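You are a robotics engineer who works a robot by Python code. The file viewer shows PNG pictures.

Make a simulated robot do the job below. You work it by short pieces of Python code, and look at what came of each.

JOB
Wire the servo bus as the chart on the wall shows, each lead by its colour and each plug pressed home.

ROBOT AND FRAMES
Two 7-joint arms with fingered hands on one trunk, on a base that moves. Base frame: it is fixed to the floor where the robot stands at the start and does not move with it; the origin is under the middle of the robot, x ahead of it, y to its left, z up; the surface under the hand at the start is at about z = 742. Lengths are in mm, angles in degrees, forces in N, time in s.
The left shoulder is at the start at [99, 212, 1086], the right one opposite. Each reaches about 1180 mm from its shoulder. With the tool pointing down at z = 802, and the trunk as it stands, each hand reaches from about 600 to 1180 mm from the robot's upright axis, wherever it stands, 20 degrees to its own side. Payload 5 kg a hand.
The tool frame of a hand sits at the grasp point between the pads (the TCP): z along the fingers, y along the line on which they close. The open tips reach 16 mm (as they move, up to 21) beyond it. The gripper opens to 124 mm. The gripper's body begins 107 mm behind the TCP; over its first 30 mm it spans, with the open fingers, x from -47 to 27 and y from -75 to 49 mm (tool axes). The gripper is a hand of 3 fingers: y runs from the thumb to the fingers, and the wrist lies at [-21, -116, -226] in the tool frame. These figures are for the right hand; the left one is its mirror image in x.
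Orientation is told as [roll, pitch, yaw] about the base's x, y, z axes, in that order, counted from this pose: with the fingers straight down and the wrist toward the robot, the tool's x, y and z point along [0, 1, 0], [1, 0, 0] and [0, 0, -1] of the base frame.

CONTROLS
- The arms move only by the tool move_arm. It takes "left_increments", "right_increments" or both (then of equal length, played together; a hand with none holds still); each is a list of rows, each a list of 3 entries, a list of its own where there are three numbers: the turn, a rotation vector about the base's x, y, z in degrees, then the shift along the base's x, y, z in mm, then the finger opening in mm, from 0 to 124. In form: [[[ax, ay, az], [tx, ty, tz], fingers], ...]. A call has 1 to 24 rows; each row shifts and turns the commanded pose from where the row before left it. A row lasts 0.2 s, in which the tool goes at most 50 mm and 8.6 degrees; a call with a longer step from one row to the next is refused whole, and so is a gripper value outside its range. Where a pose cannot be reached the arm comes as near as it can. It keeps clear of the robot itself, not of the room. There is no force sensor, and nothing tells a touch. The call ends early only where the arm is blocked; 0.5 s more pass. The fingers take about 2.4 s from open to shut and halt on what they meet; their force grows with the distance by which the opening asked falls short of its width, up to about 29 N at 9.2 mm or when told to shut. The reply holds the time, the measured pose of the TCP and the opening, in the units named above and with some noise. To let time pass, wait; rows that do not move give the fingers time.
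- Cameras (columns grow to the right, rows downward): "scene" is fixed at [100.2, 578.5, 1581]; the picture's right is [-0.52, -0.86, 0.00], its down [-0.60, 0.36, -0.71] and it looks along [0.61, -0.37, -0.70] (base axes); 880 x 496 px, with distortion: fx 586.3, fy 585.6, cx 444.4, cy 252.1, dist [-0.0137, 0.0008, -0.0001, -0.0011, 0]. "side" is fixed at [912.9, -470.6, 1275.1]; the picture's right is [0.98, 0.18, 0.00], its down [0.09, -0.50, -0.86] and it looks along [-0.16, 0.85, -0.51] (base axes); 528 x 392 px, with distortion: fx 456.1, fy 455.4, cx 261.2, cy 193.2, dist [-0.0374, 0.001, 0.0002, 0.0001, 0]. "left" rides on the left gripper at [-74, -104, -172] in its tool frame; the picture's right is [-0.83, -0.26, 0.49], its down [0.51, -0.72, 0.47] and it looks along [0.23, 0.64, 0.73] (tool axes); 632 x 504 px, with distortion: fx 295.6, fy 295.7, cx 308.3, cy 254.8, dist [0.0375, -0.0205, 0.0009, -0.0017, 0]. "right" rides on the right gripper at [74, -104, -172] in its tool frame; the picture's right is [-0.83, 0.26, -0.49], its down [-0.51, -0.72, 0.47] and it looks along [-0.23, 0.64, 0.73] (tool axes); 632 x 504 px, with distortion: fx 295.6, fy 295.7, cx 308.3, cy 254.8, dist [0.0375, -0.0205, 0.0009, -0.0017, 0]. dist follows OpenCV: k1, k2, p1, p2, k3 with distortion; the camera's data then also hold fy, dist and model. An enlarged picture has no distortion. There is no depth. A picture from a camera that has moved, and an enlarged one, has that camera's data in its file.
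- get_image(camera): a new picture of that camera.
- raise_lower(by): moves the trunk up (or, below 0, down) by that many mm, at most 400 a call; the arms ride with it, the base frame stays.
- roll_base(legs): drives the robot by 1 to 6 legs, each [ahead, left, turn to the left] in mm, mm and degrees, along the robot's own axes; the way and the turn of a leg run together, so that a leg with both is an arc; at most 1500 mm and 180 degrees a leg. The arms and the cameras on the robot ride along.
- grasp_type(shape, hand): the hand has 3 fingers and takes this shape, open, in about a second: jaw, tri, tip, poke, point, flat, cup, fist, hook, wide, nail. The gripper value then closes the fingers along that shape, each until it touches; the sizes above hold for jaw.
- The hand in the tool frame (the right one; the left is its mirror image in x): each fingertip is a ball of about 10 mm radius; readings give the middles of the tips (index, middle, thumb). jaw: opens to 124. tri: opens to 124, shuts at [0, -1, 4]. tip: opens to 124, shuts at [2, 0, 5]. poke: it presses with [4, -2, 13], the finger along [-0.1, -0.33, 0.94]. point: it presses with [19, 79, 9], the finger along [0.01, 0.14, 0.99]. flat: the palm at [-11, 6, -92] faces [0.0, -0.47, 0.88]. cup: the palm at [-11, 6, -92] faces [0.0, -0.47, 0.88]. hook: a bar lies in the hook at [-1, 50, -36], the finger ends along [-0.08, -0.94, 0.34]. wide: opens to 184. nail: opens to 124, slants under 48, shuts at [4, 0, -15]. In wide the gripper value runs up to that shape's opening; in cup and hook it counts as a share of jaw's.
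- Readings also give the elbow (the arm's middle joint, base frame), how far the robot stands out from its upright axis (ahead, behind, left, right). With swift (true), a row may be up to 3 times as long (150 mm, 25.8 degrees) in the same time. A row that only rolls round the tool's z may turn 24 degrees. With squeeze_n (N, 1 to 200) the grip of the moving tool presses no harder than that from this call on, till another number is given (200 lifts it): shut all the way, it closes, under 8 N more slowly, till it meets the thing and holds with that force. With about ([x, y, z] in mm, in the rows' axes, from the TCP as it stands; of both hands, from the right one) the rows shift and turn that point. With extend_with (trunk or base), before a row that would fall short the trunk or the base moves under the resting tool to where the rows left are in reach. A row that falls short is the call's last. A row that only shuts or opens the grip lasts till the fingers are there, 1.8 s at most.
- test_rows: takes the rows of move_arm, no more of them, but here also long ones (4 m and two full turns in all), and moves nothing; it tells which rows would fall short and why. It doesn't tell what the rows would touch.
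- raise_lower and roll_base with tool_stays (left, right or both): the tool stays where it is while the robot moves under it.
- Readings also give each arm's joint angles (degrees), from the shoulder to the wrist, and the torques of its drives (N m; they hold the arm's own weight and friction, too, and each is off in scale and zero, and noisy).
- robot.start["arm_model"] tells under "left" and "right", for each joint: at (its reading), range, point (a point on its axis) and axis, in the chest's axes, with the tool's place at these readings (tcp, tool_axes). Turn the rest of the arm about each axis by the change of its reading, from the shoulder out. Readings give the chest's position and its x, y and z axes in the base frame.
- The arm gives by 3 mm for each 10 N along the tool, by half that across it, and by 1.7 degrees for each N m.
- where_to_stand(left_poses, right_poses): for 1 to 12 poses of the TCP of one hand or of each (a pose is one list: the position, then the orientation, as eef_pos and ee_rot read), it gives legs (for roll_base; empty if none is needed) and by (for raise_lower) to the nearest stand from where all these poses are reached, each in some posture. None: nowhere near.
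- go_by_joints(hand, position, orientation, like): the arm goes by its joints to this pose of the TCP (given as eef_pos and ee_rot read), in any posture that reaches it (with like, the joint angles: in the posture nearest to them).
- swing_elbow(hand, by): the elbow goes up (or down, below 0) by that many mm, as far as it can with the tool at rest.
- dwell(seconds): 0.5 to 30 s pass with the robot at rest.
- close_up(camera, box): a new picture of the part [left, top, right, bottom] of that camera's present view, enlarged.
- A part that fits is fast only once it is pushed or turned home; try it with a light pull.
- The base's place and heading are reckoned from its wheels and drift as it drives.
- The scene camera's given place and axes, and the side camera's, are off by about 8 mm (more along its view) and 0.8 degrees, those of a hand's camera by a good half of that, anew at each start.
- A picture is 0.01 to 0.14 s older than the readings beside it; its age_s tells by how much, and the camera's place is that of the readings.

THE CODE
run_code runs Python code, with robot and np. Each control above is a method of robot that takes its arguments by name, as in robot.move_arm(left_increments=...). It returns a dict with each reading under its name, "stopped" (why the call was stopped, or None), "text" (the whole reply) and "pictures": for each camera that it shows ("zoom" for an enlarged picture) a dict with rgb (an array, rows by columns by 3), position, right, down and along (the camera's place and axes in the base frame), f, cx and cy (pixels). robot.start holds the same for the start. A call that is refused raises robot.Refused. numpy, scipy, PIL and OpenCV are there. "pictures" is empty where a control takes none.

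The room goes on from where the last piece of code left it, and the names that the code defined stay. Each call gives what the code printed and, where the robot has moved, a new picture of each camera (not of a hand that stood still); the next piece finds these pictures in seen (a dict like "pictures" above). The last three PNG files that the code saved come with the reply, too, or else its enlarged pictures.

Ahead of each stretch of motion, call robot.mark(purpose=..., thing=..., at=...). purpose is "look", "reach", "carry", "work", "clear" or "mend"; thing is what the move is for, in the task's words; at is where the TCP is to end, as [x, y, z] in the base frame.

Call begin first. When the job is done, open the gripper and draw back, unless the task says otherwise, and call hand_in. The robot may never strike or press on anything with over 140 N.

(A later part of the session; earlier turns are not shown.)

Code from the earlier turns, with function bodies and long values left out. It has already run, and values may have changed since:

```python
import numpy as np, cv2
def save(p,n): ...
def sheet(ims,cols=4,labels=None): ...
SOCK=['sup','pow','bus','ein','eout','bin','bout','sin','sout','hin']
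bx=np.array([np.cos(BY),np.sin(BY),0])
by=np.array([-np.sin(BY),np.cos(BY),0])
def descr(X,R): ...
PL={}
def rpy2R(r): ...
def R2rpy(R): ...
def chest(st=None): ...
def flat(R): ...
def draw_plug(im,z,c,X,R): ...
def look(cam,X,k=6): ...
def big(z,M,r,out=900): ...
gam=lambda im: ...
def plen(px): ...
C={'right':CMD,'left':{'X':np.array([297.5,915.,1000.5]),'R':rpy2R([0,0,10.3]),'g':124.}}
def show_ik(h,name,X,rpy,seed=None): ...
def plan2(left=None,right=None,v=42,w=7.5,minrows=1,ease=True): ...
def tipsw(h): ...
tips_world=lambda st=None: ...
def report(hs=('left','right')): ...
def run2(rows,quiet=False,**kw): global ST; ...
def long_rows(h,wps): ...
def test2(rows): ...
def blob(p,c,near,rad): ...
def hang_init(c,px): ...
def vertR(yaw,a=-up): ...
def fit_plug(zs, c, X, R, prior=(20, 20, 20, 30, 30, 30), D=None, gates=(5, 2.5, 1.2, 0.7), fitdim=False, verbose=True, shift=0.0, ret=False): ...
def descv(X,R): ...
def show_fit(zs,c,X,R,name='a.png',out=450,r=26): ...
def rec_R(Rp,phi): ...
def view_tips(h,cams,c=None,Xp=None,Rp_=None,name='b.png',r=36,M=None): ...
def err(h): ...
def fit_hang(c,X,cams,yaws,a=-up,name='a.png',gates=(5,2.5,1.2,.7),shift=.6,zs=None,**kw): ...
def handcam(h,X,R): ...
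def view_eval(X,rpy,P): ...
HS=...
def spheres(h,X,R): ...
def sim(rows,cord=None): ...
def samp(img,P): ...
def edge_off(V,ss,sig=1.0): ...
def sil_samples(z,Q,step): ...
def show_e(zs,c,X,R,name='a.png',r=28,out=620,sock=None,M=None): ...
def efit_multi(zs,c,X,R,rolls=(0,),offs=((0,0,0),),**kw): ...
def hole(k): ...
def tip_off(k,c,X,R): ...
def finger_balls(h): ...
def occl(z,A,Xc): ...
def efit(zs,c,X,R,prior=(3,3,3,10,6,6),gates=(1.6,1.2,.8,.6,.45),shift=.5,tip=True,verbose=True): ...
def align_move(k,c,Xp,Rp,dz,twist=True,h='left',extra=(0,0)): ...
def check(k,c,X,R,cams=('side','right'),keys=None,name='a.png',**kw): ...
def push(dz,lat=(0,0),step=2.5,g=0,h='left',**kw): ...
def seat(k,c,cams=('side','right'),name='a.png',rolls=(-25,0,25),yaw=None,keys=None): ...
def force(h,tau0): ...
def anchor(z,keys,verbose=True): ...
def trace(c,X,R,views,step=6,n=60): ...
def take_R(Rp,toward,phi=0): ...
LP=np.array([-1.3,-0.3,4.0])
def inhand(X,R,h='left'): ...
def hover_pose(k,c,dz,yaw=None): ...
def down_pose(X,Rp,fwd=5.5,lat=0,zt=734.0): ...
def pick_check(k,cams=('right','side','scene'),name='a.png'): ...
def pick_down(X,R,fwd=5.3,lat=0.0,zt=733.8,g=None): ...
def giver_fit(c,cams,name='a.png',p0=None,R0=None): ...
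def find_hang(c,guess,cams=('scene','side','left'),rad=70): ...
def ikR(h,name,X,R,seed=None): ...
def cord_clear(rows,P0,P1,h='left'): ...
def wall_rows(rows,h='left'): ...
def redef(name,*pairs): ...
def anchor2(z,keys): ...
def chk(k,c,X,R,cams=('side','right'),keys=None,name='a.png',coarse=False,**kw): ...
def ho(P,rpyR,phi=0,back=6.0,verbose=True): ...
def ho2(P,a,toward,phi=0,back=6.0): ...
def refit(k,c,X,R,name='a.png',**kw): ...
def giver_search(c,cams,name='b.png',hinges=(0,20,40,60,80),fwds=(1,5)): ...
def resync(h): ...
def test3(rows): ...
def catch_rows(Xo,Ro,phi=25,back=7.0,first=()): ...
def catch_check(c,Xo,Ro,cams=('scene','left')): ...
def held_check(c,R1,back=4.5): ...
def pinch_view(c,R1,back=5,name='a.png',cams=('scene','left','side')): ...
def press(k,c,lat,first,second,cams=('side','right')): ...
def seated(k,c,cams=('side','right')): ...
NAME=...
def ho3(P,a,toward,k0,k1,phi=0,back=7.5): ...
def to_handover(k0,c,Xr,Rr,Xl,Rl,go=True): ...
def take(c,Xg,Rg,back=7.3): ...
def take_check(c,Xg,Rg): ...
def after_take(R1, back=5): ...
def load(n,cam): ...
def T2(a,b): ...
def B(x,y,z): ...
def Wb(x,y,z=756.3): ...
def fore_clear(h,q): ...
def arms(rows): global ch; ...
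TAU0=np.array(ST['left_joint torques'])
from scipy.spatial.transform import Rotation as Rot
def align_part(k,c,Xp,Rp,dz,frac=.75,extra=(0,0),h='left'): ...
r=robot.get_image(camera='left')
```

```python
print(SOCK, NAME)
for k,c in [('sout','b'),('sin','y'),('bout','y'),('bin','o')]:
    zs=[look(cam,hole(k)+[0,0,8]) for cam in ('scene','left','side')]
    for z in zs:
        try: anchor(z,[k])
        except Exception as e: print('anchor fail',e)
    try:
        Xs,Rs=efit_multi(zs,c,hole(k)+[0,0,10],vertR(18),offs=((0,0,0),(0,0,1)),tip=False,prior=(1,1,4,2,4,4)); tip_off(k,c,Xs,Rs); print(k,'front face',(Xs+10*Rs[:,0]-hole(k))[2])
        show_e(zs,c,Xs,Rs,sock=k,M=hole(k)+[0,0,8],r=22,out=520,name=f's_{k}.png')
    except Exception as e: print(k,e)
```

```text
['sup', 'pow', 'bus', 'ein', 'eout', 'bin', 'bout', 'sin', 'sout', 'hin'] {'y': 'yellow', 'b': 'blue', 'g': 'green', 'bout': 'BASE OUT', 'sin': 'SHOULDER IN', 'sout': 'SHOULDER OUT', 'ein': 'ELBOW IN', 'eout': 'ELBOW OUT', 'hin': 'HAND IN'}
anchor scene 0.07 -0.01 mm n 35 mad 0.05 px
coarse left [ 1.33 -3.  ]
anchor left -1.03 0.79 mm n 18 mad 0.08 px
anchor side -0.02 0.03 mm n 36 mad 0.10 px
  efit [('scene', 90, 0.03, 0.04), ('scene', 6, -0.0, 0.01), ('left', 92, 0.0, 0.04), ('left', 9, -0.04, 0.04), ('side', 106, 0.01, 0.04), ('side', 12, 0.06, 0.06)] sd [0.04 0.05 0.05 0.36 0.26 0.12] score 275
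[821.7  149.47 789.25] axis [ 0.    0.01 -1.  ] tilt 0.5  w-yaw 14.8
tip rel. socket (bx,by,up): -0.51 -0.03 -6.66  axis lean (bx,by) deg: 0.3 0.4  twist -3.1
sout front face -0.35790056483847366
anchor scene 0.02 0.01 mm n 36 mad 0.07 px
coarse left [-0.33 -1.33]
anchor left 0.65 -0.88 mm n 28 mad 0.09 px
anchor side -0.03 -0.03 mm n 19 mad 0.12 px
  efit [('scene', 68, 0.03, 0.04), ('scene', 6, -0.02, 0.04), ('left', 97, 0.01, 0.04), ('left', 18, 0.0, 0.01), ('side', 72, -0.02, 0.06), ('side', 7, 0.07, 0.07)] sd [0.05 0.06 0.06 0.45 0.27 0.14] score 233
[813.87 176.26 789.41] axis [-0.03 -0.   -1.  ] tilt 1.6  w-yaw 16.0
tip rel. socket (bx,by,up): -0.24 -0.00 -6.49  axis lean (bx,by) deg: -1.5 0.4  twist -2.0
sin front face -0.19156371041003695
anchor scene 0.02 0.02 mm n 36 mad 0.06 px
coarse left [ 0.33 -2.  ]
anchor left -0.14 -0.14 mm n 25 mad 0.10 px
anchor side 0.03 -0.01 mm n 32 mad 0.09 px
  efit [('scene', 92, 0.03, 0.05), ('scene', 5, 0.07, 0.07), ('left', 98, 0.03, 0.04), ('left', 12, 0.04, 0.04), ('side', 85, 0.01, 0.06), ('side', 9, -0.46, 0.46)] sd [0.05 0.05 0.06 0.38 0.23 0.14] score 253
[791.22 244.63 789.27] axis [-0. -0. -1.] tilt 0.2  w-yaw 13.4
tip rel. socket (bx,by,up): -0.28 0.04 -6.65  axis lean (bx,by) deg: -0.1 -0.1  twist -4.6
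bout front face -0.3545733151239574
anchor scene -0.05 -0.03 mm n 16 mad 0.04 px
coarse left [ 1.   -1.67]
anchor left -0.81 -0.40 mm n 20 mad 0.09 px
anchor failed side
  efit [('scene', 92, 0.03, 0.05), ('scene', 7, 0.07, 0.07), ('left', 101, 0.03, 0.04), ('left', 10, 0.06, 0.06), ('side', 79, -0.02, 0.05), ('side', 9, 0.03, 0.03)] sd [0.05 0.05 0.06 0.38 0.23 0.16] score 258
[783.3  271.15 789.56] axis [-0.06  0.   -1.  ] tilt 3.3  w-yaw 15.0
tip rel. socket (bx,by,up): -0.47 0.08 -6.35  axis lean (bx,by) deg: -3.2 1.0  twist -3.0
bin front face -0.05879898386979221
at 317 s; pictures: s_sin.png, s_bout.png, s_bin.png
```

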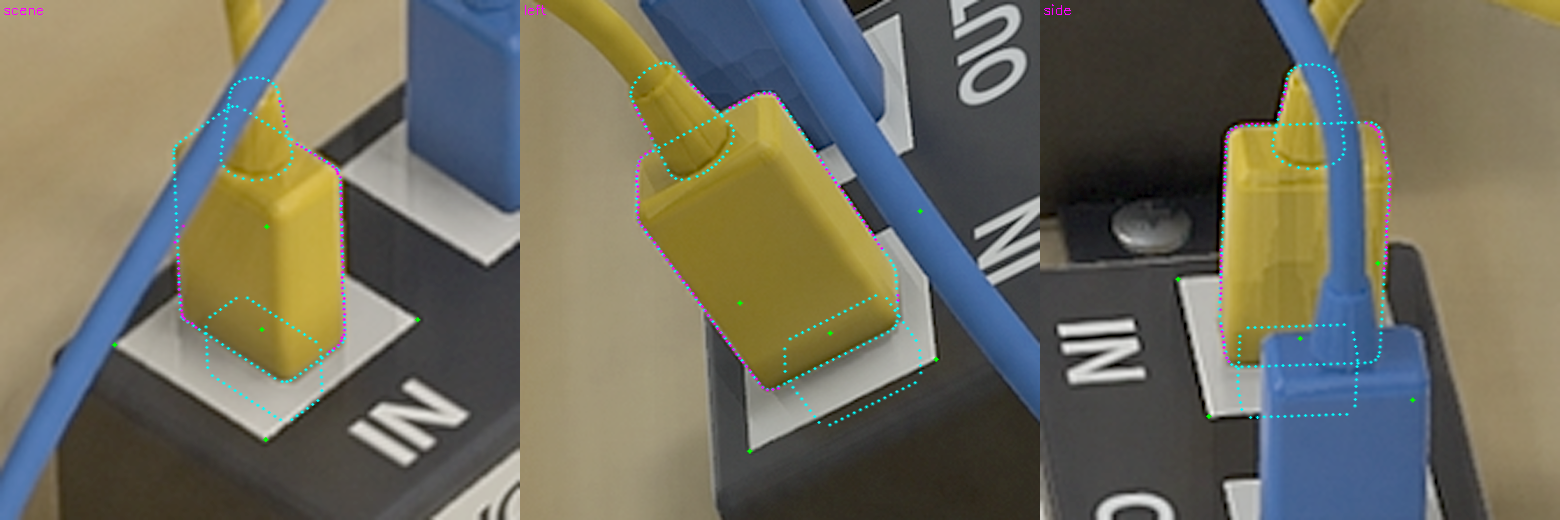

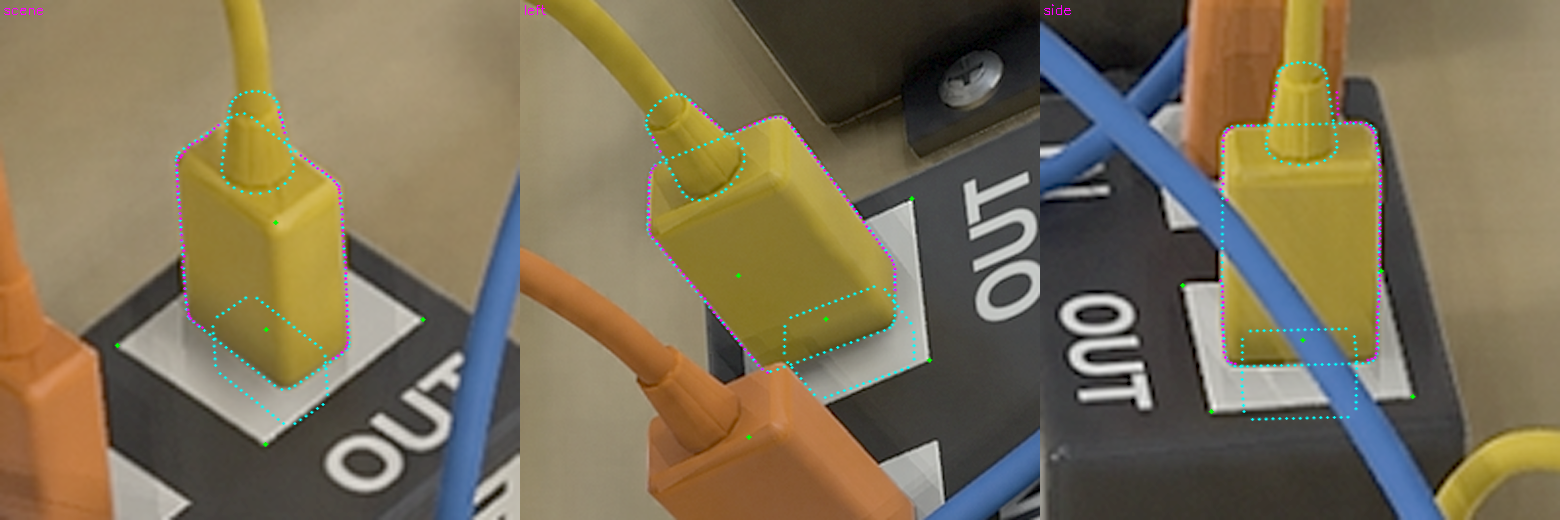

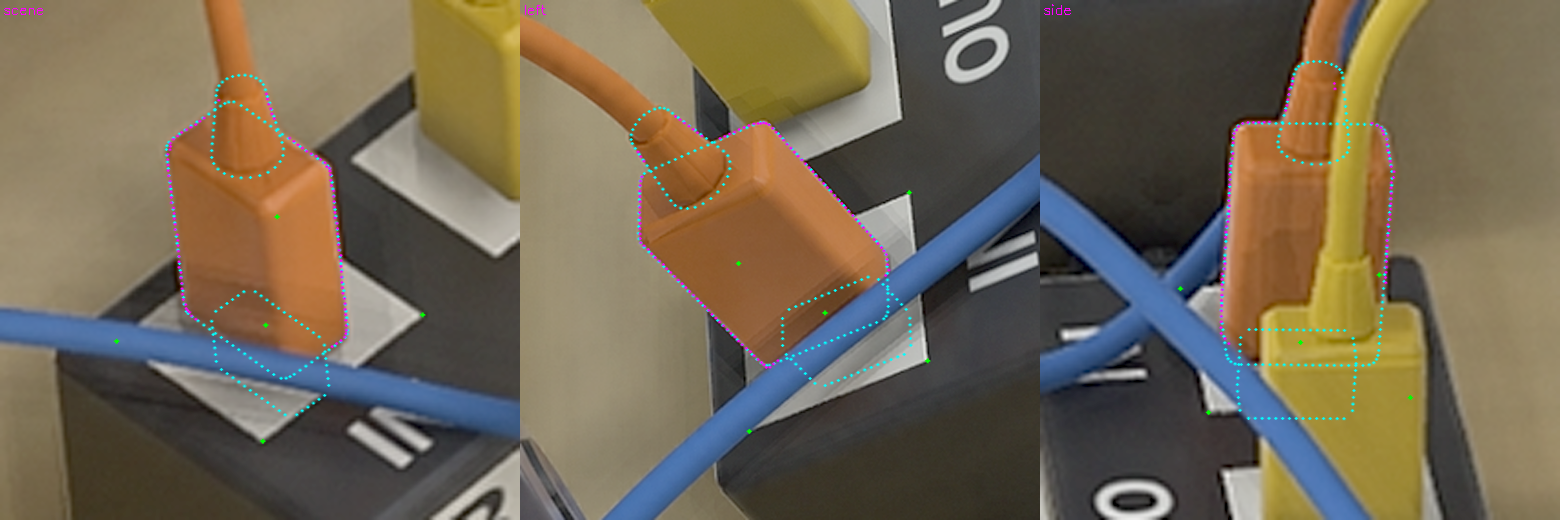

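```python
robot.mark(purpose='work',thing='light pull on blue plug in ELBOW IN',at=(C['left']['X']+[0,0,12]).round().tolist())
r=run2({'left':[[[0,0,0],[0,0,4.1],0]]*3})
print('force',force('left',TAU0),err('left'))
Xq,Rq=seated('ein','b',cams=('side','right','scene'))
```

```text
left t 318.8 tcp [753.4 366.2 799.3] rpy [-1.3, 1.1, -58.4] err [0.53 1.69 0.12] [-0.29  0.33  0.3 ] w 6.0 tips [[-3.4, 8.6, 3.8], [1.2, -13.4, 3.4]]
   q [121.8, 28.3, -89.9, 72.1, 105.3, -55.3, -30.3] tau [52.79, 2.32, 19.75, 0.27, 1.3, 1.29, -0.03] elbow [330.7, 689.3, 1050.6]
   chest [-44.1, 210.0, 1097.0] stopped None
force [-0.05 -0.58 -7.01] [0.53 1.69 0.12]
anchor side -0.00 0.03 mm n 23 mad 0.09 px
coarse right [1. 0.]
anchor right -0.26 0.00 mm n 32 mad 0.08 px
anchor scene 0.01 0.05 mm n 19 mad 0.05 px
  efit [('side', 5, -0.03, 0.04), ('right', 33, 0.01, 0.04), ('right', 7, 0.01, 0.05), ('scene', 18, 0.01, 0.06), ('scene', 4, 0.03, 0.06)] sd [0.15 0.05 0.15 0.48 0.23 0.89] score 59
[752.63 365.43 789.81] axis [-0.04  0.02 -1.  ] tilt 2.7  w-yaw 13.0
tip rel. socket (bx,by,up): -0.29 -0.38 -6.08  axis lean (bx,by) deg: -2.1 1.6  twist -5.0
tips rel plug [[-5.8, 0.1, 8.5], [-5.9, -2.5, -13.8]]
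front face 0.21207183476155933
at 319 s; pictures: scene, side, a.png
```

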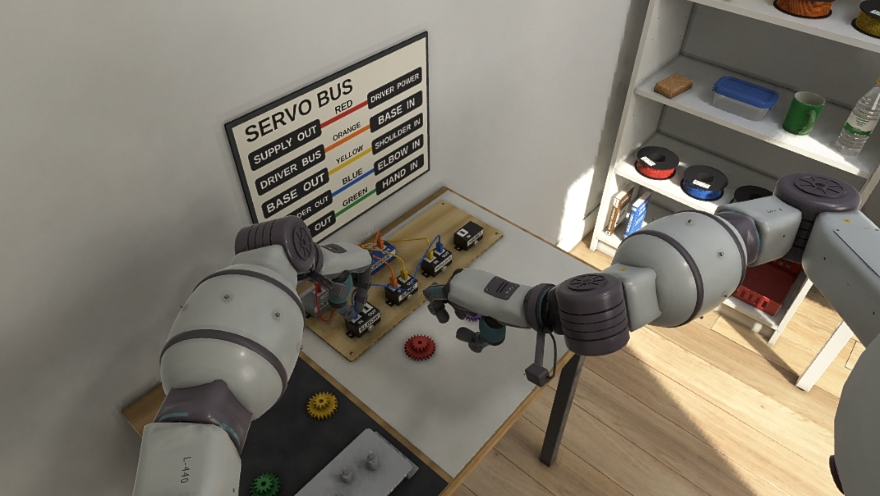

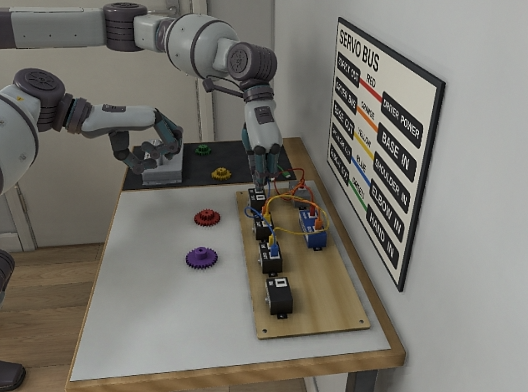

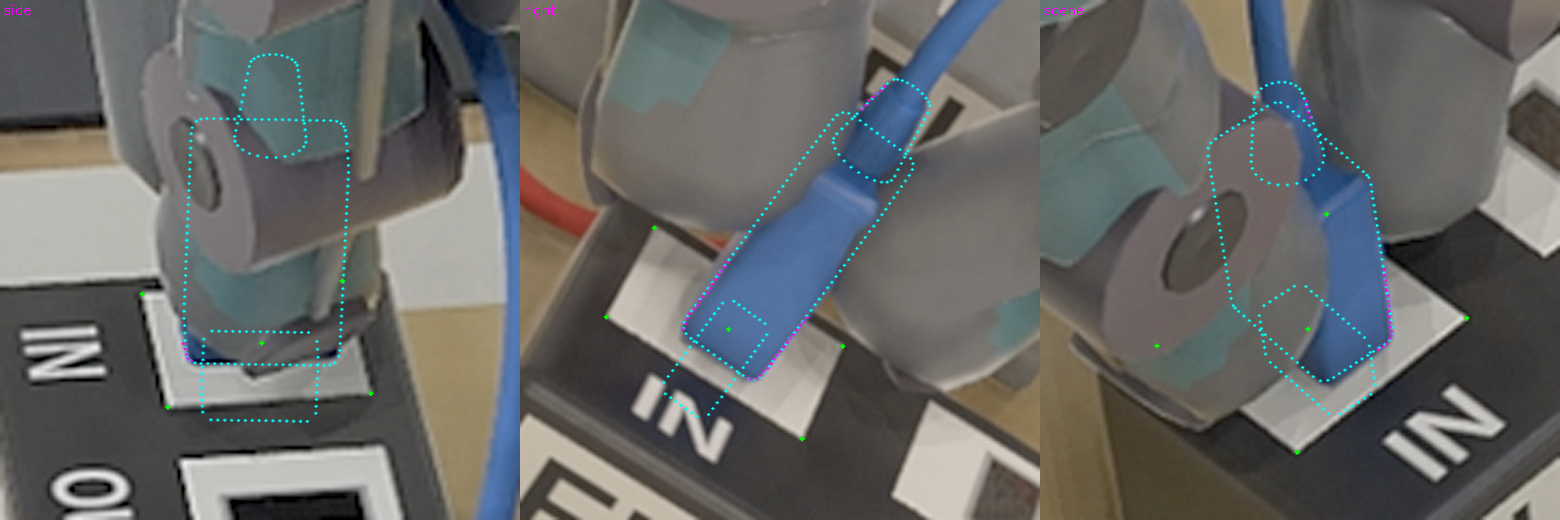

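```python
robot.mark(purpose='work',thing='blue plug home in ELBOW IN',at=(C['left']['X']-[0,0,3]).round().tolist())
r=run2({'left':[[[0,0,0],[0,0,-4.0],0]]*3+[[[0,0,0],[0,0,0],0]]*2+[[[0,0,0],[0,0,4.25],0]]*2})
print('force',force('left',TAU0),err('left'))
Xq,Rq=seated('ein','b',cams=('side','right','scene'))
```

```text
left t 321.1 tcp [752.2 365.3 797.1] rpy [-1.2, 1.0, -58.4] err [-0.67  0.79  1.42] [-0.32  0.19  0.29] w 6.2 tips [[-3.4, 8.6, 3.8], [1.2, -13.4, 3.4]]
   q [121.4, 28.2, -89.4, 72.0, 104.9, -55.4, -30.3] tau [45.9, 2.75, 15.73, 0.9, 0.86, 1.0, -0.12] elbow [329.9, 688.1, 1052.7]
   chest [-44.5, 209.9, 1096.6] stopped None
force [-0.88  0.82  1.21] [-0.67  0.79  1.42]
anchor side -0.00 0.02 mm n 20 mad 0.06 px
coarse right [-1. -0.]
anchor right -0.17 -0.14 mm n 28 mad 0.08 px
anchor scene 0.02 0.05 mm n 17 mad 0.05 px
  efit [('right', 26, 0.06, 0.07), ('right', 11, 0.08, 0.08), ('scene', 15, -0.01, 0.04), ('scene', 4, 0.02, 0.04)] sd [0.16 0.05 0.19 0.68 0.21 0.78] score 47
[752.52 365.41 789.24] axis [-0.01  0.02 -1.  ] tilt 1.1  w-yaw 13.1
tip rel. socket (bx,by,up): 0.22 -0.50 -6.67  axis lean (bx,by) deg: 0.1 1.1  twist -4.9
tips rel plug [[-4.2, -0.9, 9.1], [-4.4, -3.5, -13.2]]
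front face -0.37021105012240696
at 321 s; pictures: scene, side, a.png
```

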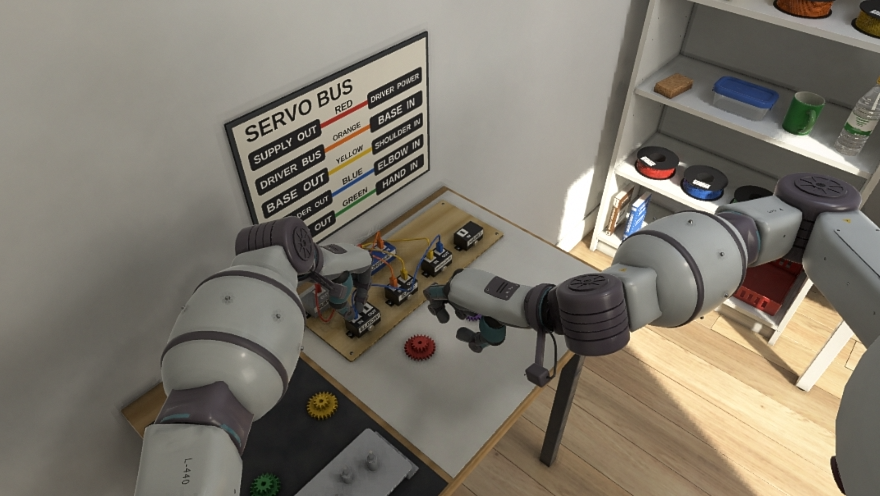

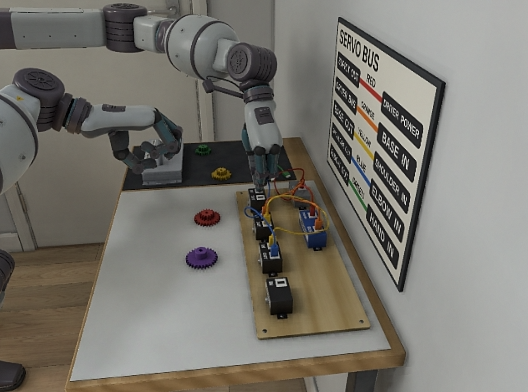

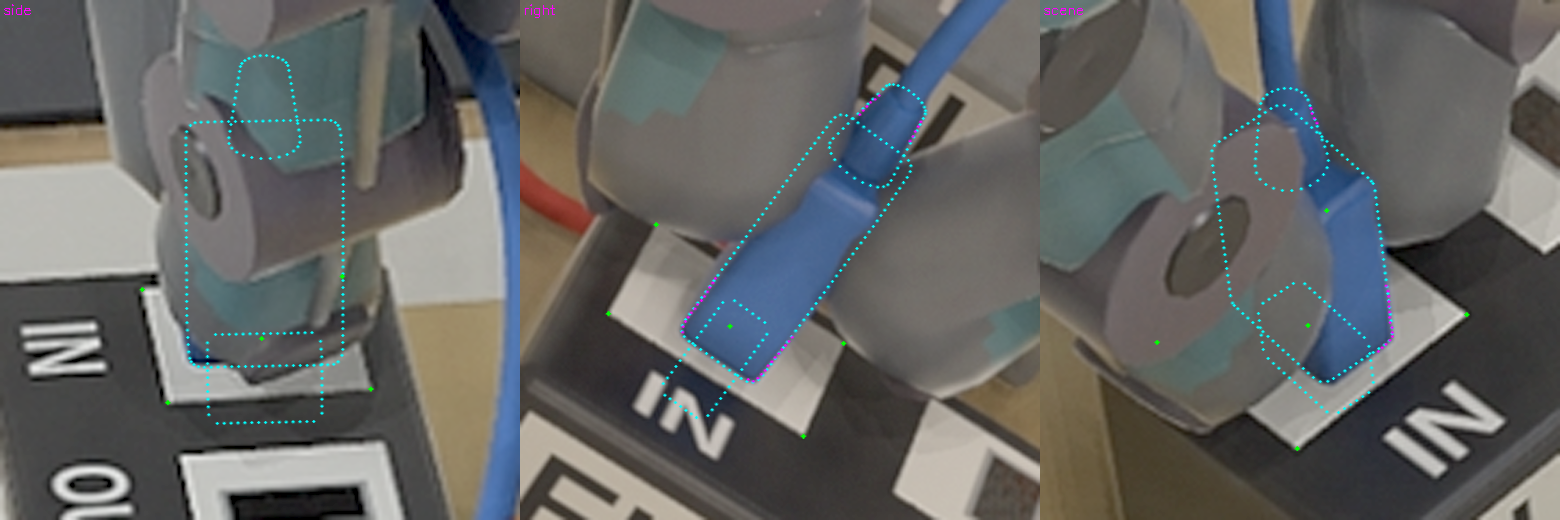

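```python
M=(PL['g1'][0]+PL['g2'][0])/2
zs=[look(c,M,6 if c!='right' else 5) for c in ('right','side','scene')]
ims=[]
for z in zs:
    s=z['f']/np.linalg.norm(M-z['position']); b=big(z,M,int(60*s),520); im=gam(b['rgb'])
    for k in ('g1','g2'): draw_plug(im,b,'g',*PL[k])
    ims.append(im)
save(sheet(ims,3),'a.png')
print(HS)
```

```text
[[   4.   14.  -15.   11.]
 [   4.   38.  -24.   13.]
 [   4.  -14.  -16.   12.]
 [   4.  -40.  -34.   16.]
 [   2.  -50.  -70.   20.]
 [   4.   42.  -55.   14.]
 [ -13.    0.  -36.   13.]
 [ -13.   35.  -36.   15.]
 [  -5.   25.  -95.   28.]
 [  -5.  -45. -100.   30.]
 [ -10.  -10. -120.   38.]
 [ -10.  -45. -150.   40.]
 [ -15.  -80. -180.   45.]
 [ -21. -116. -226.   62.]
 [  74. -104. -172.   22.]
 [  40. -104. -185.   16.]]
at 321 s; pictures: a.png
```

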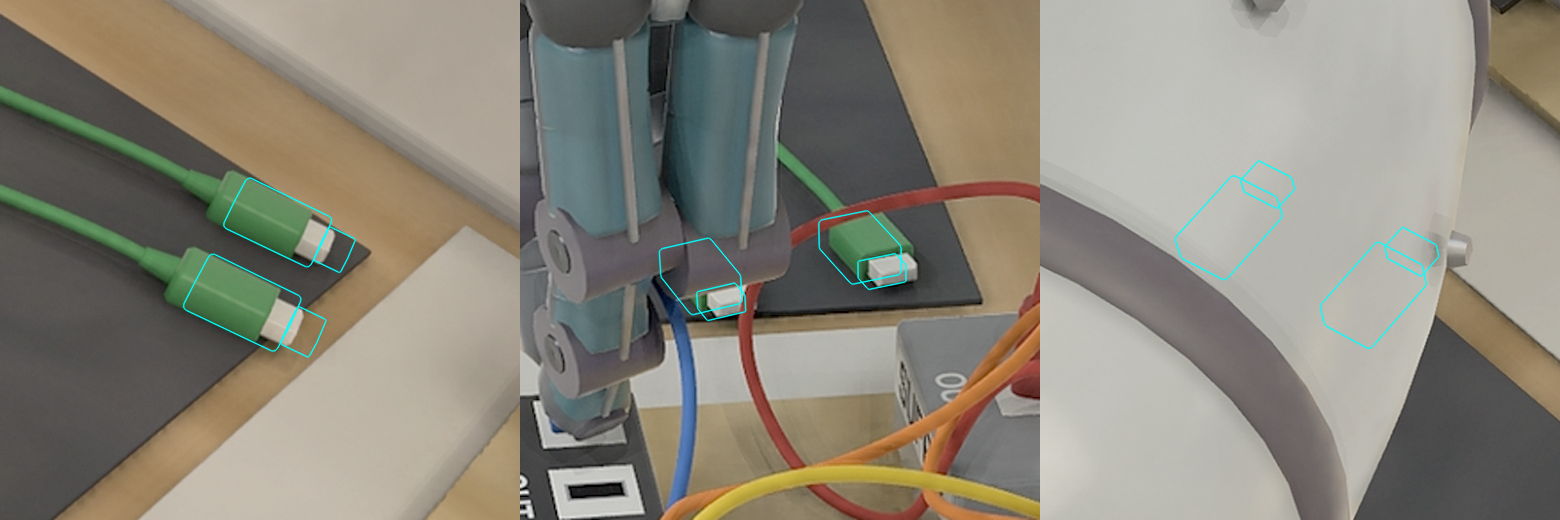

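```python
zs=[look(c,M,6 if c!='right' else 5) for c in ('right','side')]
for k in ('g2','g1'):
    X0=PL[k][0]+np.array([1,5,-3.]); R0=flat(PL[k][1])
    use=zs if k=='g2' else zs[:1]
    if k=='g1':
        X0=PL['g1'][0]+d2; 
        for z in use: z.pop('shift',None)
        X0=X0+sh_r
        X,R=fit_plug(use,'g',X0,R0,prior=(3,3,.3,1,1,5),shift=0.02); X=X-sh_r
    else:
        X,R=fit_plug(use,'g',X0,R0,prior=(10,10,2,1,1,5),shift=2); d2=X-PL['g2'][0]; sh_r=zs[0]['shift'].copy()
    print(k,descr(X,R)); PL[k+'n']=(X,R)
ims=[]
for z in zs:
    s=z['f']/np.linalg.norm(M-z['position']); b=big(z,M,int(50*s),620); im=gam(b['rgb'])
    for k in ('g1n','g2n'): draw_plug(im,b,'g',PL[k][0]+(sh_r if z['cam']=='right' else 0),PL[k][1])
    ims.append(im)
save(sheet(ims,2),'a.png'); print(sh_r)
```

```text
n [131, 62] rms [0.07 0.24]  shift [ 0.16 -0.17 -0.   -0.  ]
g2 [791.68 513.86 746.53] head -58.1 pitch 0.0 roll -0.6
  n [144] rms [0.06]  shift [-0.  0.]
g1 [757.59 492.78 746.63] head -58.1 pitch -0.1 roll 0.0
[ 0.09 -0.01  0.21]
at 321 s; pictures: a.png
```

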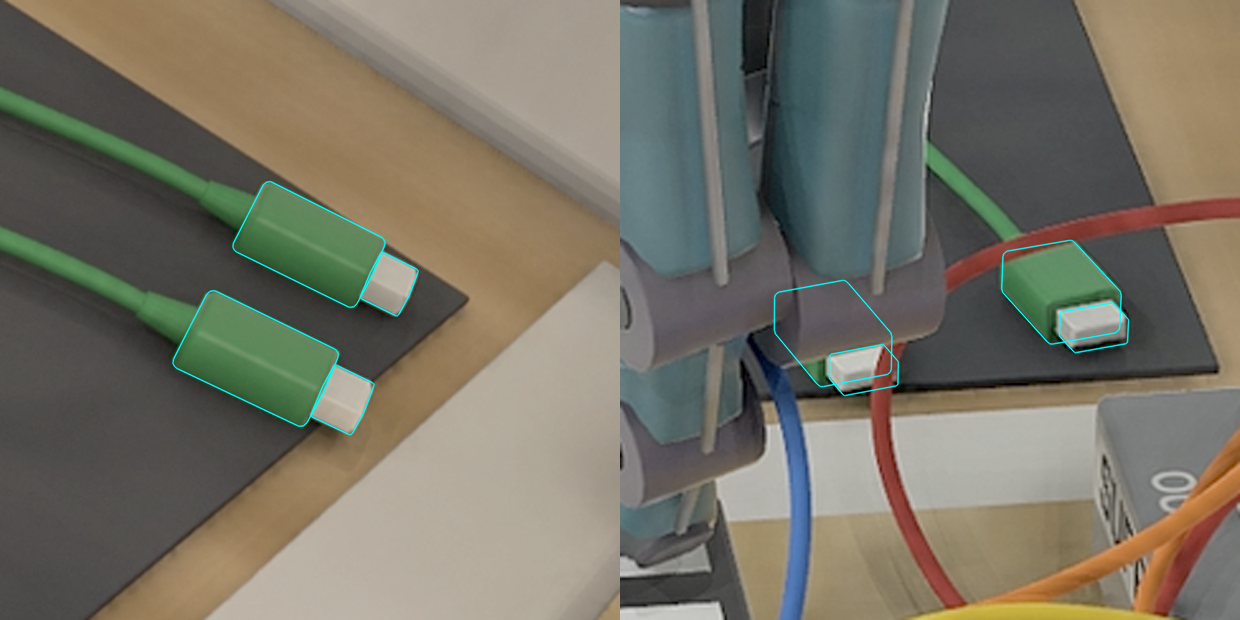

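```python
PL['g1']=PL['g1n']; PL['g2']=PL['g2n']; ch=chest()
Py,Ry=down_pose(*PL['g1'],fwd=2); print(Py,R2rpy(Ry))
q=ikR('right','pick',Py,Ry)
for X,rpy in [((765,497,950),(0,-12,32)),((785,508,1160),(0,-25,32)),((785,508,1160),(0,-35,32)),((760,495,1230),(0,-35,32)),((690,440,1270),(0,-50,30)),((660,300,1275),(0,-60,25)),((660,300,1275),(0,-45,25))]:
    q=show_ik('right',str((X,rpy)),X,rpy,q)
ql=show_ik('left','wait',(575,590,905),(0,-10,-35))
for yw in (-80,-50,-20,10,35):
    Ro=vertR(yw); Rl=Rot.from_rotvec(np.radians(-4)*Ro[:,0]).as_matrix()@rec_R(Ro,25); Pl=np.array([660,300,860.])-6*Ro[:,0]-Rl@LP
    print(R2rpy(Rl),end=' '); ikR('left','catch %d'%yw,Pl,Rl,ql)
print(robot.start['arm_model']['right'])
```

```text
[761.76 487.6  734.  ] [ 0.    0.   31.94]
right pick err 0.0 margin 35 [109.  12. -77.  71.  48. -63.  40.] elbow [468.  16. 949.] wrist [675. 408. 960.]
right ((765, 497, 950), (0, -12, 32)) err 0.0 margin 37 [117.  15. -69.  81.  46. -69.  42.] elbow [ 485.   -3. 1026.] wrist [ 641.  394. 1147.]
right ((785, 508, 1160), (0, -25, 32)) err 0.0 margin 34 [126.  12. -60.  78.  44. -70.  39.] elbow [ 488.   20. 1105.] wrist [ 627.  384. 1315.]
right ((785, 508, 1160), (0, -35, 32)) err 0.0 margin 36 [121.  14. -58.  85.  33. -65.  43.] elbow [ 488.    3. 1063.] wrist [ 606.  371. 1278.]
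right ((760, 495, 1230), (0, -35, 32)) err 0.0 margin 36 [126.  14. -55.  86.  37. -70.  41.] elbow [ 488.    3. 1100.] wrist [ 581.  358. 1348.]
right ((690, 440, 1270), (0, -50, 30)) err 0.0 margin 37 [121.  21. -52. 106.  23. -72.  51.] elbow [ 484.  -59. 1064.] wrist [ 487.  298. 1326.]
right ((660, 300, 1275), (0, -60, 25)) err 0.0 margin 21 [113.  35. -45. 123.  17. -71.  53.] elbow [ 447. -177. 1017.] wrist [ 440.  174. 1288.]
right ((660, 300, 1275), (0, -45, 25)) err 0.0 margin 27 [124.  36. -50. 117.  35. -79.  52.] elbow [ 452. -178. 1090.] wrist [ 450.  179. 1353.]
left wait err 0.0 margin 35 [109.  67. -66. 109.  91. -53.  -7.] elbow [  65.  880. 1034.] wrist [ 462.  695. 1107.]
[-25.   0. -76.] left catch -80 err 0.0 margin 26 [112.  20. -65.  66. 111. -88. -33.] elbow [354. 632. 986.] wrist [ 746.  441. 1064.]
[-25.   0. -46.] left catch -50 err 0.0 margin 44 [107.  30. -62.  84.  97. -71.  -1.] elbow [304. 699. 956.] wrist [ 664.  465. 1064.]
[-25.   0. -16.] left catch -20 err 0.0 margin 44 [107.  37. -66. 100.  74. -61.  41.] elbow [269. 743. 964.] wrist [ 581.  445. 1064.]
[-25.   0.  14.] left catch 10 err 0.0 margin 33 [108.  36. -70. 110.  48. -72.  84.] elbow [272. 741. 968.] wrist [ 519.  386. 1064.]
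[-25.   0.  39.] left catch 35 err 0.0 margin 24 [111.  31. -75. 113.  38. -90. 112.] elbow [304. 710. 985.] wrist [ 496.  319. 1064.]
{'at': [111.58, 17.06, -55.41, 111.36, 45.18, -115.17, 68.1], 'range': [[-66.0, 170.0], [-23.0, 147.0], [-147.0, 147.0], [2.0, 144.0], [-164.0, 164.0], [-115.0, 115.0], [-172.0, 172.0]], 'point': [[20.0, -127.9, 0.0], [20.0, -211.7, 0.0], [147.6, -253.8, 50.5], [445.9, -323.8, 190.4], [432.1, -204.7, 273.3], [339.3, 47.5, 407.3], [391.9, 47.5, 391.4]], 'axis': [[0.0, -1.0, 0.0], [0.3678, 0.0, -0.9299], [0.889, -0.2934, 0.3516], [-0.4577, -0.5427, 0.7042], [-0.3091, 0.8398, 0.4463], [0.2687, -0.3731, 0.888], [0.9571, -0.0001, -0.2897]], 'slides': [False, False, False, False, False, False, False], 'tcp': [565.8, 68.8, 293.5], 'tool_axes': [[0.0001, 1.0, 0.0], [0.8074, -0.0001, 0.59], [0.59, -0.0001, -0.8074]]}
at 321 s; pictures: none, as the robot has not moved
```

```python
Xc0,Rc0=C['left']['X'].copy(),C['left']['R'].copy(); g0=C['left']['g']
W=np.array([575,590,905.]); RW=rpy2R([0,-10,-35])
C['left']['g']=18
Xr0,Rr0=C['right']['X'].copy(),C['right']['R'].copy()
rows=plan2(left=[(Xc0+[0,0,28],Rc0,18,2.5),(Xc0+[0,0,95]-50*bx+8*by,rpy2R([0,-3,-55]),20,3),(np.array([630,500,915.]),rpy2R([0,-7,-45]),26),(W,RW,32)],
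           right=[(Xr0,Rr0,18,6.5),(np.array([600,330,885.]),rpy2R([0,-20,24]),18,3),(np.array([675,440,872.]),rpy2R([0,-9,29]),18),(Py+[-6,-3,70],Ry,18),(Py+[0,0,26],Ry,18,2.5)],v=40,w=6.5)
C['left']['g']=g0
sim(rows); wall_rows(rows,'right'); arms(rows); test3(rows)
cord_clear(rows,hole('ein')+[0,0,20],hole('ein')+[0,0,70],'right')
```

```text
21 rows; hands apart [108, 109, 111, 114, 117, 119, 119, 110, 85, 56, 32, 3, -18, -31, -27, 1, -15, -6, 19, 36, 45] 
 wall min 57 lowest 764 cord span [0, 0, 0, 0, 0, 0, 0, 0, 0, 0, 0, 0, 0, 0, 0, 0, 0, 0, 0, 0, 0]
[(313, 1), (313, 1), (313, 1), (313, 1), (313, 1), (313, 1), (313, 1), (312, 1), (302, 1), (287, 1), (269, 1), (242, 1), (208, 1), (173, 7), (139, 5), (98, 5), (69, 5), (61, 5), (58, 5), (57, 5), (57, 5)]
left forearm-table [217, 221, 227, 234, 241, 252, 265, 277, 285, 290, 294, 296, 298, 298, 298, 297, 295, 292, 288, 285, 284] min margin 35 end [127.  69. -89. 109.  96. -45.  -7.]
right forearm-table [219, 219, 219, 219, 219, 219, 219, 220, 223, 225, 226, 228, 232, 235, 233, 223, 209, 196, 182, 174, 170] min margin 11 end [115.  13. -84.  72.  54. -61.  43.]
every row is in reach
left fingertips at the last pose, as now bent (base frame): [[581.0, 583.0, 904.0], [570.0, 611.0, 975.0], [566.0, 599.0, 901.0]]
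right fingertips at the last pose, as now bent (base frame): [[775.0, 502.0, 774.0], [764.0, 474.0, 816.0], [743.0, 479.0, 775.0]]
cord clear [169, 169, 169, 169, 169, 169, 169, 168, 158, 146, 132, 116, 100, 94, 92, 85, 84, 75, 70, 68, 67]
at 321 s; pictures: scene, side
```

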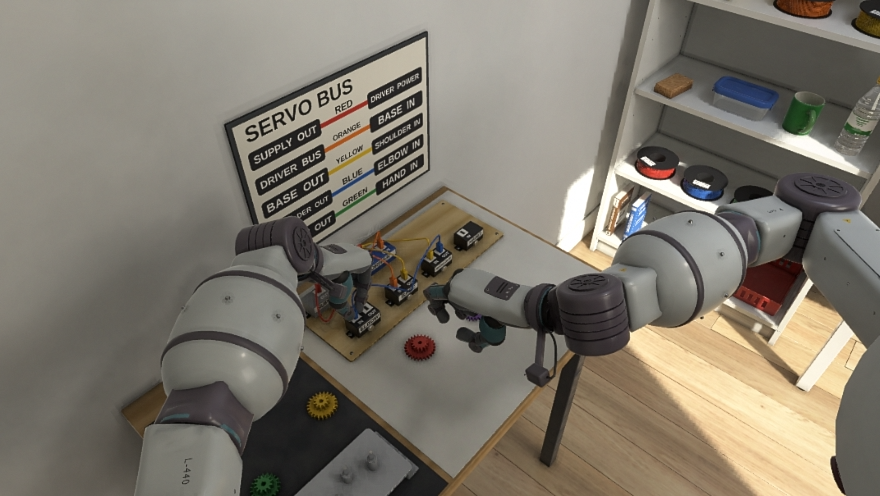

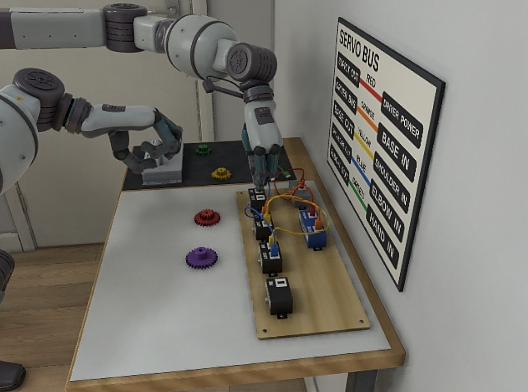

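```python
W=np.array([575,655,910.]); RW=rpy2R([0,-12,-42])
C['left']['g']=18
rows=plan2(left=[(Xc0+[0,0,28],Rc0,18,2.2),(Xc0+[0,0,95]-45*bx+12*by,rpy2R([0,-3,-55]),20,2.4),(np.array([650,520,915.]),rpy2R([0,-7,-48]),26),(W,RW,32),(W,RW,32,6)],
           right=[(Xr0,Rr0,18,7.5),(np.array([605,325,882.]),rpy2R([0,-20,24]),18,2.5),(np.array([680,435,872.]),rpy2R([0,-9,29]),18),(Py+[-6,-3,70],Ry,18),(Py+[0,0,26],Ry,18,2.2)],v=42,w=6.5)
C['left']['g']=g0
sim(rows); arms(rows); test3(rows)
```

```text
23 rows; hands apart [108, 110, 115, 120, 120, 104, 100, 111, 137, 168, 180, 189, 205, 210, 200, 180, 154, 125, 110, 108, 106, 105, 106] 
 wall min 57 lowest 764 cord span [0, 0, 0, 0, 0, 0, 0, 0, 0, 0, 0, 0, 0, 0, 0, 0, 0, 0, 0, 0, 0, 0, 0]
left forearm-table [218, 225, 236, 251, 272, 287, 292, 295, 295, 295, 292, 288, 284, 280, 277, 277, 277, 277, 277, 277, 277, 277, 277] min margin 41 end [123.  71. -83. 101. 112. -49. -31.]
right forearm-table [219, 219, 219, 219, 219, 219, 219, 219, 219, 221, 223, 223, 225, 227, 232, 236, 235, 224, 210, 197, 183, 175, 170] min margin 11 end [115.  13. -84.  72.  54. -61.  43.]
every row is in reach
left fingertips at the last pose, as now bent (base frame): [[580.0, 647.0, 909.0], [571.0, 678.0, 979.0], [567.0, 665.0, 905.0]]
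right fingertips at the last pose, as now bent (base frame): [[775.0, 502.0, 775.0], [764.0, 474.0, 816.0], [743.0, 480.0, 775.0]]
at 321 s; pictures: scene, side
```

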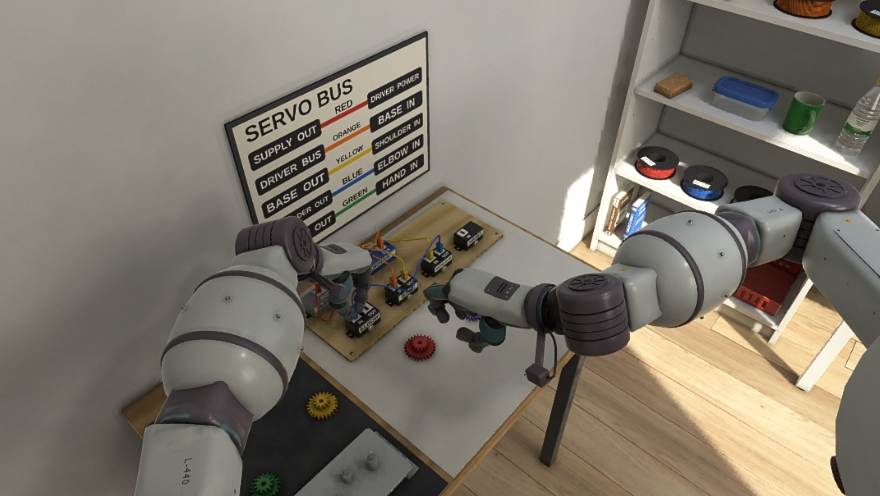

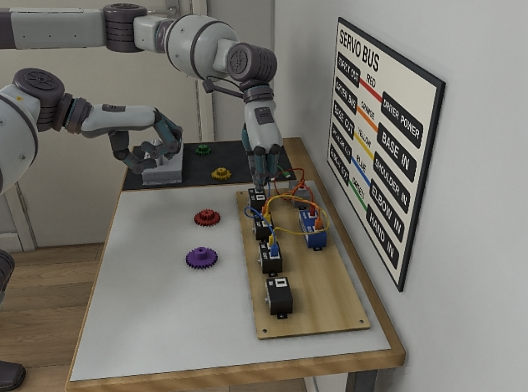

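```python
robot.mark(purpose='clear',thing='blue plug in ELBOW IN',at=(Xc0+[0,0,28]).round().tolist())
run2({'left':[[[0,0,0],[0,0,0],18]]},quiet=True)
robot.mark(purpose='reach',thing='green lead, near plug',at=(Py+[0,0,26]).round().tolist())
r=run2(rows)
X,R,zs=pick_check('g1',cams=('right','side','scene','left'))
print('tips rel plug',(tipsw('right')[[0,2]]-X)@flat(R))
```

```text
left t 327.9 tcp [574.8 654.5 910.9] rpy [-0.1, -11.9, -42.0] err [-0.2 -0.5  0.9] [-0.01  0.14 -0.02] w 29.5 tips [[-1.8, 25.8, 5.8], [0.1, -27.0, 4.4]]
   q [123.6, 71.1, -84.1, 100.4, 112.7, -49.3, -30.7] tau [29.84, 3.13, 16.88, -0.43, 1.08, 1.06, 0.07] elbow [41.3, 886.2, 1082.9]
right t 327.9 tcp [761.3 487.6 759.8] rpy [0.1, 0.1, 31.7] err [-0.46 -0.   -0.2 ] [ 0.03  0.14 -0.24] w 19.0 tips [[5.4, 18.9, -15.0], [2.6, -20.0, -15.9]]
   q [114.8, 13.4, -84.0, 72.4, 54.1, -60.9, 43.1] tau [36.32, 1.52, 20.27, 5.29, -1.07, 0.66, 0.45] elbow [480.7, 11.3, 994.9]
   chest [-44.3, 209.9, 1096.2] stopped None
  efit [('right', 79, 0.06, 0.06), ('right', 22, 0.05, 0.05), ('side', 87, 0.05, 0.07), ('side', 29, 0.32, 0.38), ('side', 2, 0.17, 0.17), ('scene', 95, 0.01, 0.04), ('scene', 20, 0.08, 0.08), ('left', 99, 0.03, 0.05), ('left', 34, 0.21, 0.21), ('left', 6, 0.1, 0.1)] sd [0.05 0.07 0.07 0.48 0.23 0.15] score 360
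[757.55 491.62 747.59] axis [ 0.53 -0.85 -0.01] tilt 89.6  w-yaw 31.8
[757.55 491.62 747.59] head -58.2 pitch -0.4 roll -0.9 [array([ 0.41, -0.63,  0.25]), array([0.  , 0.01, 0.02]), array([-0.01, -0.01, -0.01]), array([-0.47, -0.37, -0.36])]
tips rel plug [[  0.04  20.    27.18]
 [  2.8  -18.9   28.15]]
at 328 s; pictures: scene, right, left, side, a.png
```

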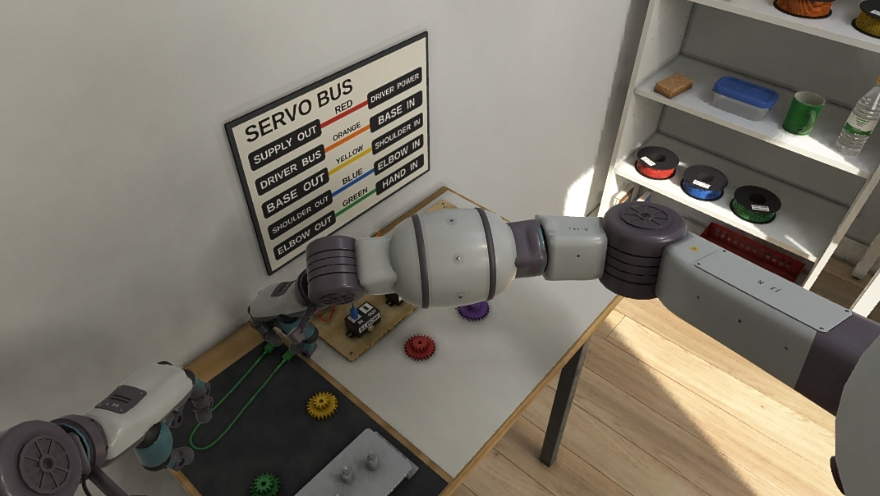

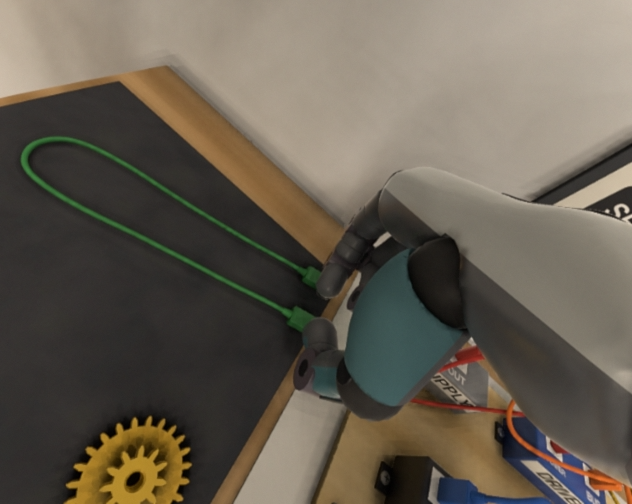

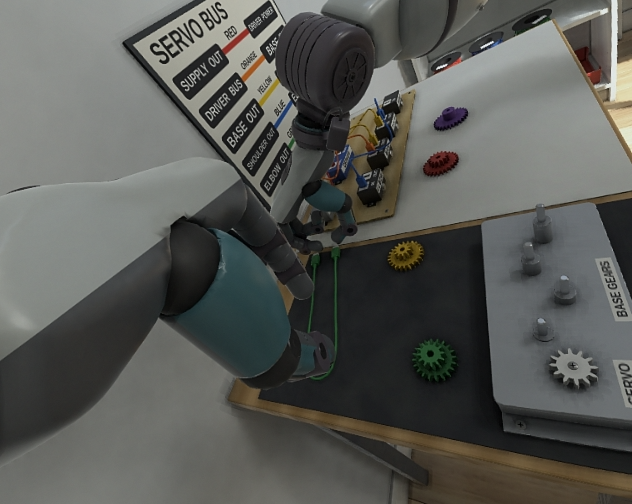

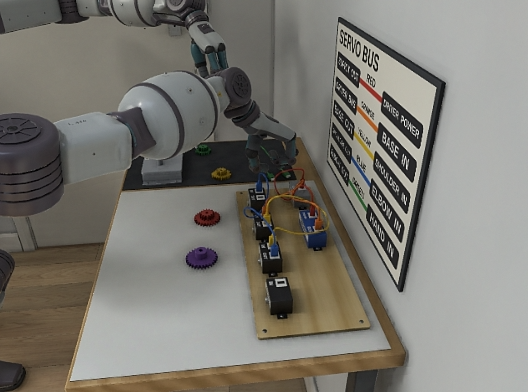

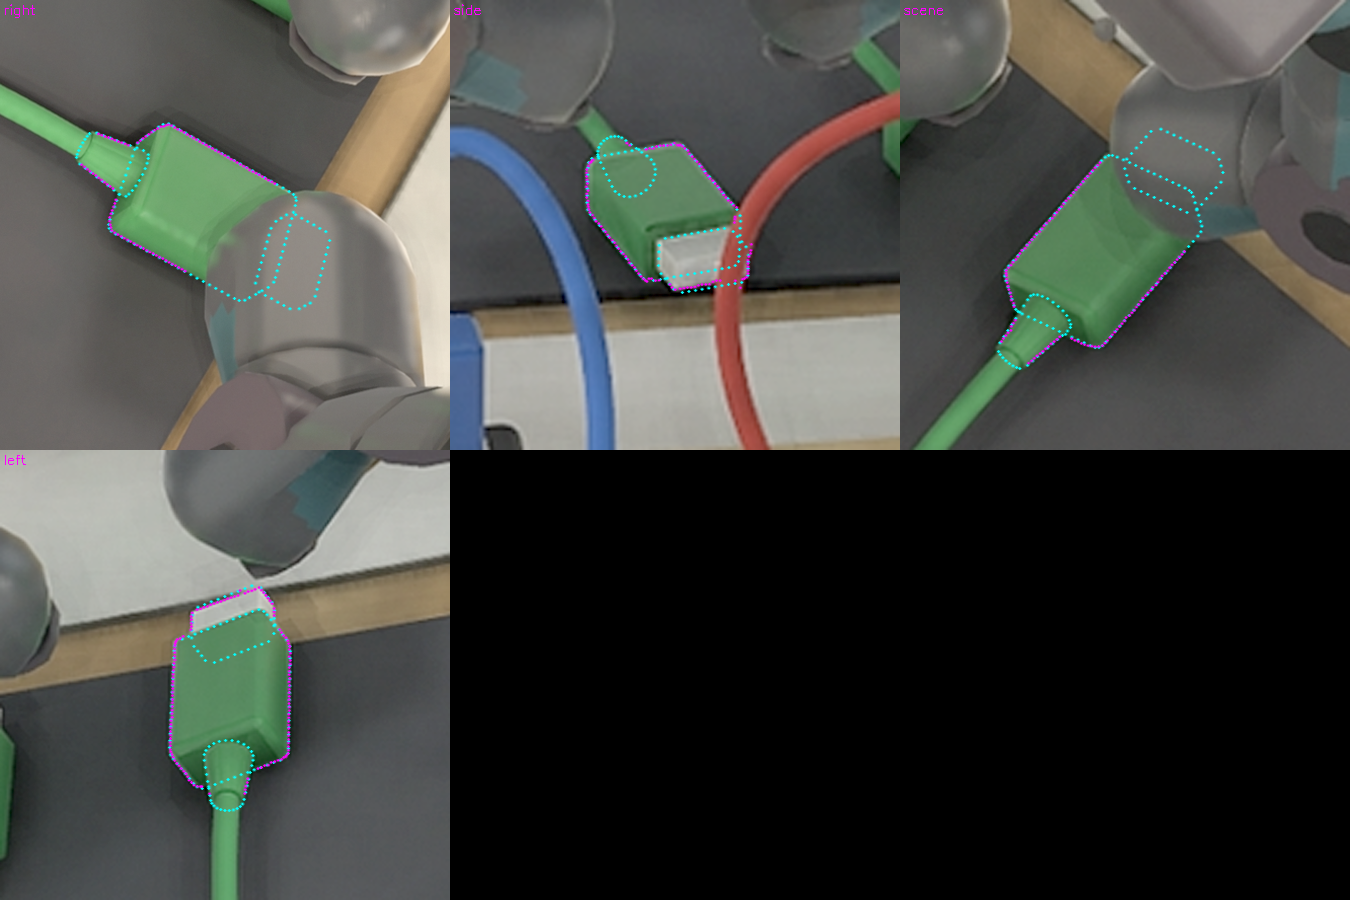

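```python
PL['g1']=(X,R)
robot.mark(purpose='reach',thing='green lead, near plug',at=Py.round().tolist())
Xn=pick_down(X,R,fwd=3.4)
view_tips('right',('right','scene','left'),'g',X,R)
```

```text
right t 329.4 tcp [762.4 486.4 739.9] rpy [0.1, -1.0, 31.9] err [0.06 0.77 6.1 ] [ 0.61 -0.8  -0.04] w 18.6 tips [[5.4, 18.9, -15.0], [2.6, -20.0, -15.9]]
   q [113.0, 13.5, -84.1, 72.0, 52.1, -59.0, 43.4] tau [30.03, 3.31, 14.49, 4.21, 0.05, -0.31, 0.12] elbow [476.3, 6.9, 981.4]
   chest [-45.8, 209.0, 1095.5] stopped None
tips rel plug [[  1.58  20.     7.64]
 [  4.47 -18.91   7.86]]
at 329 s; pictures: scene, right, side, b.png
```

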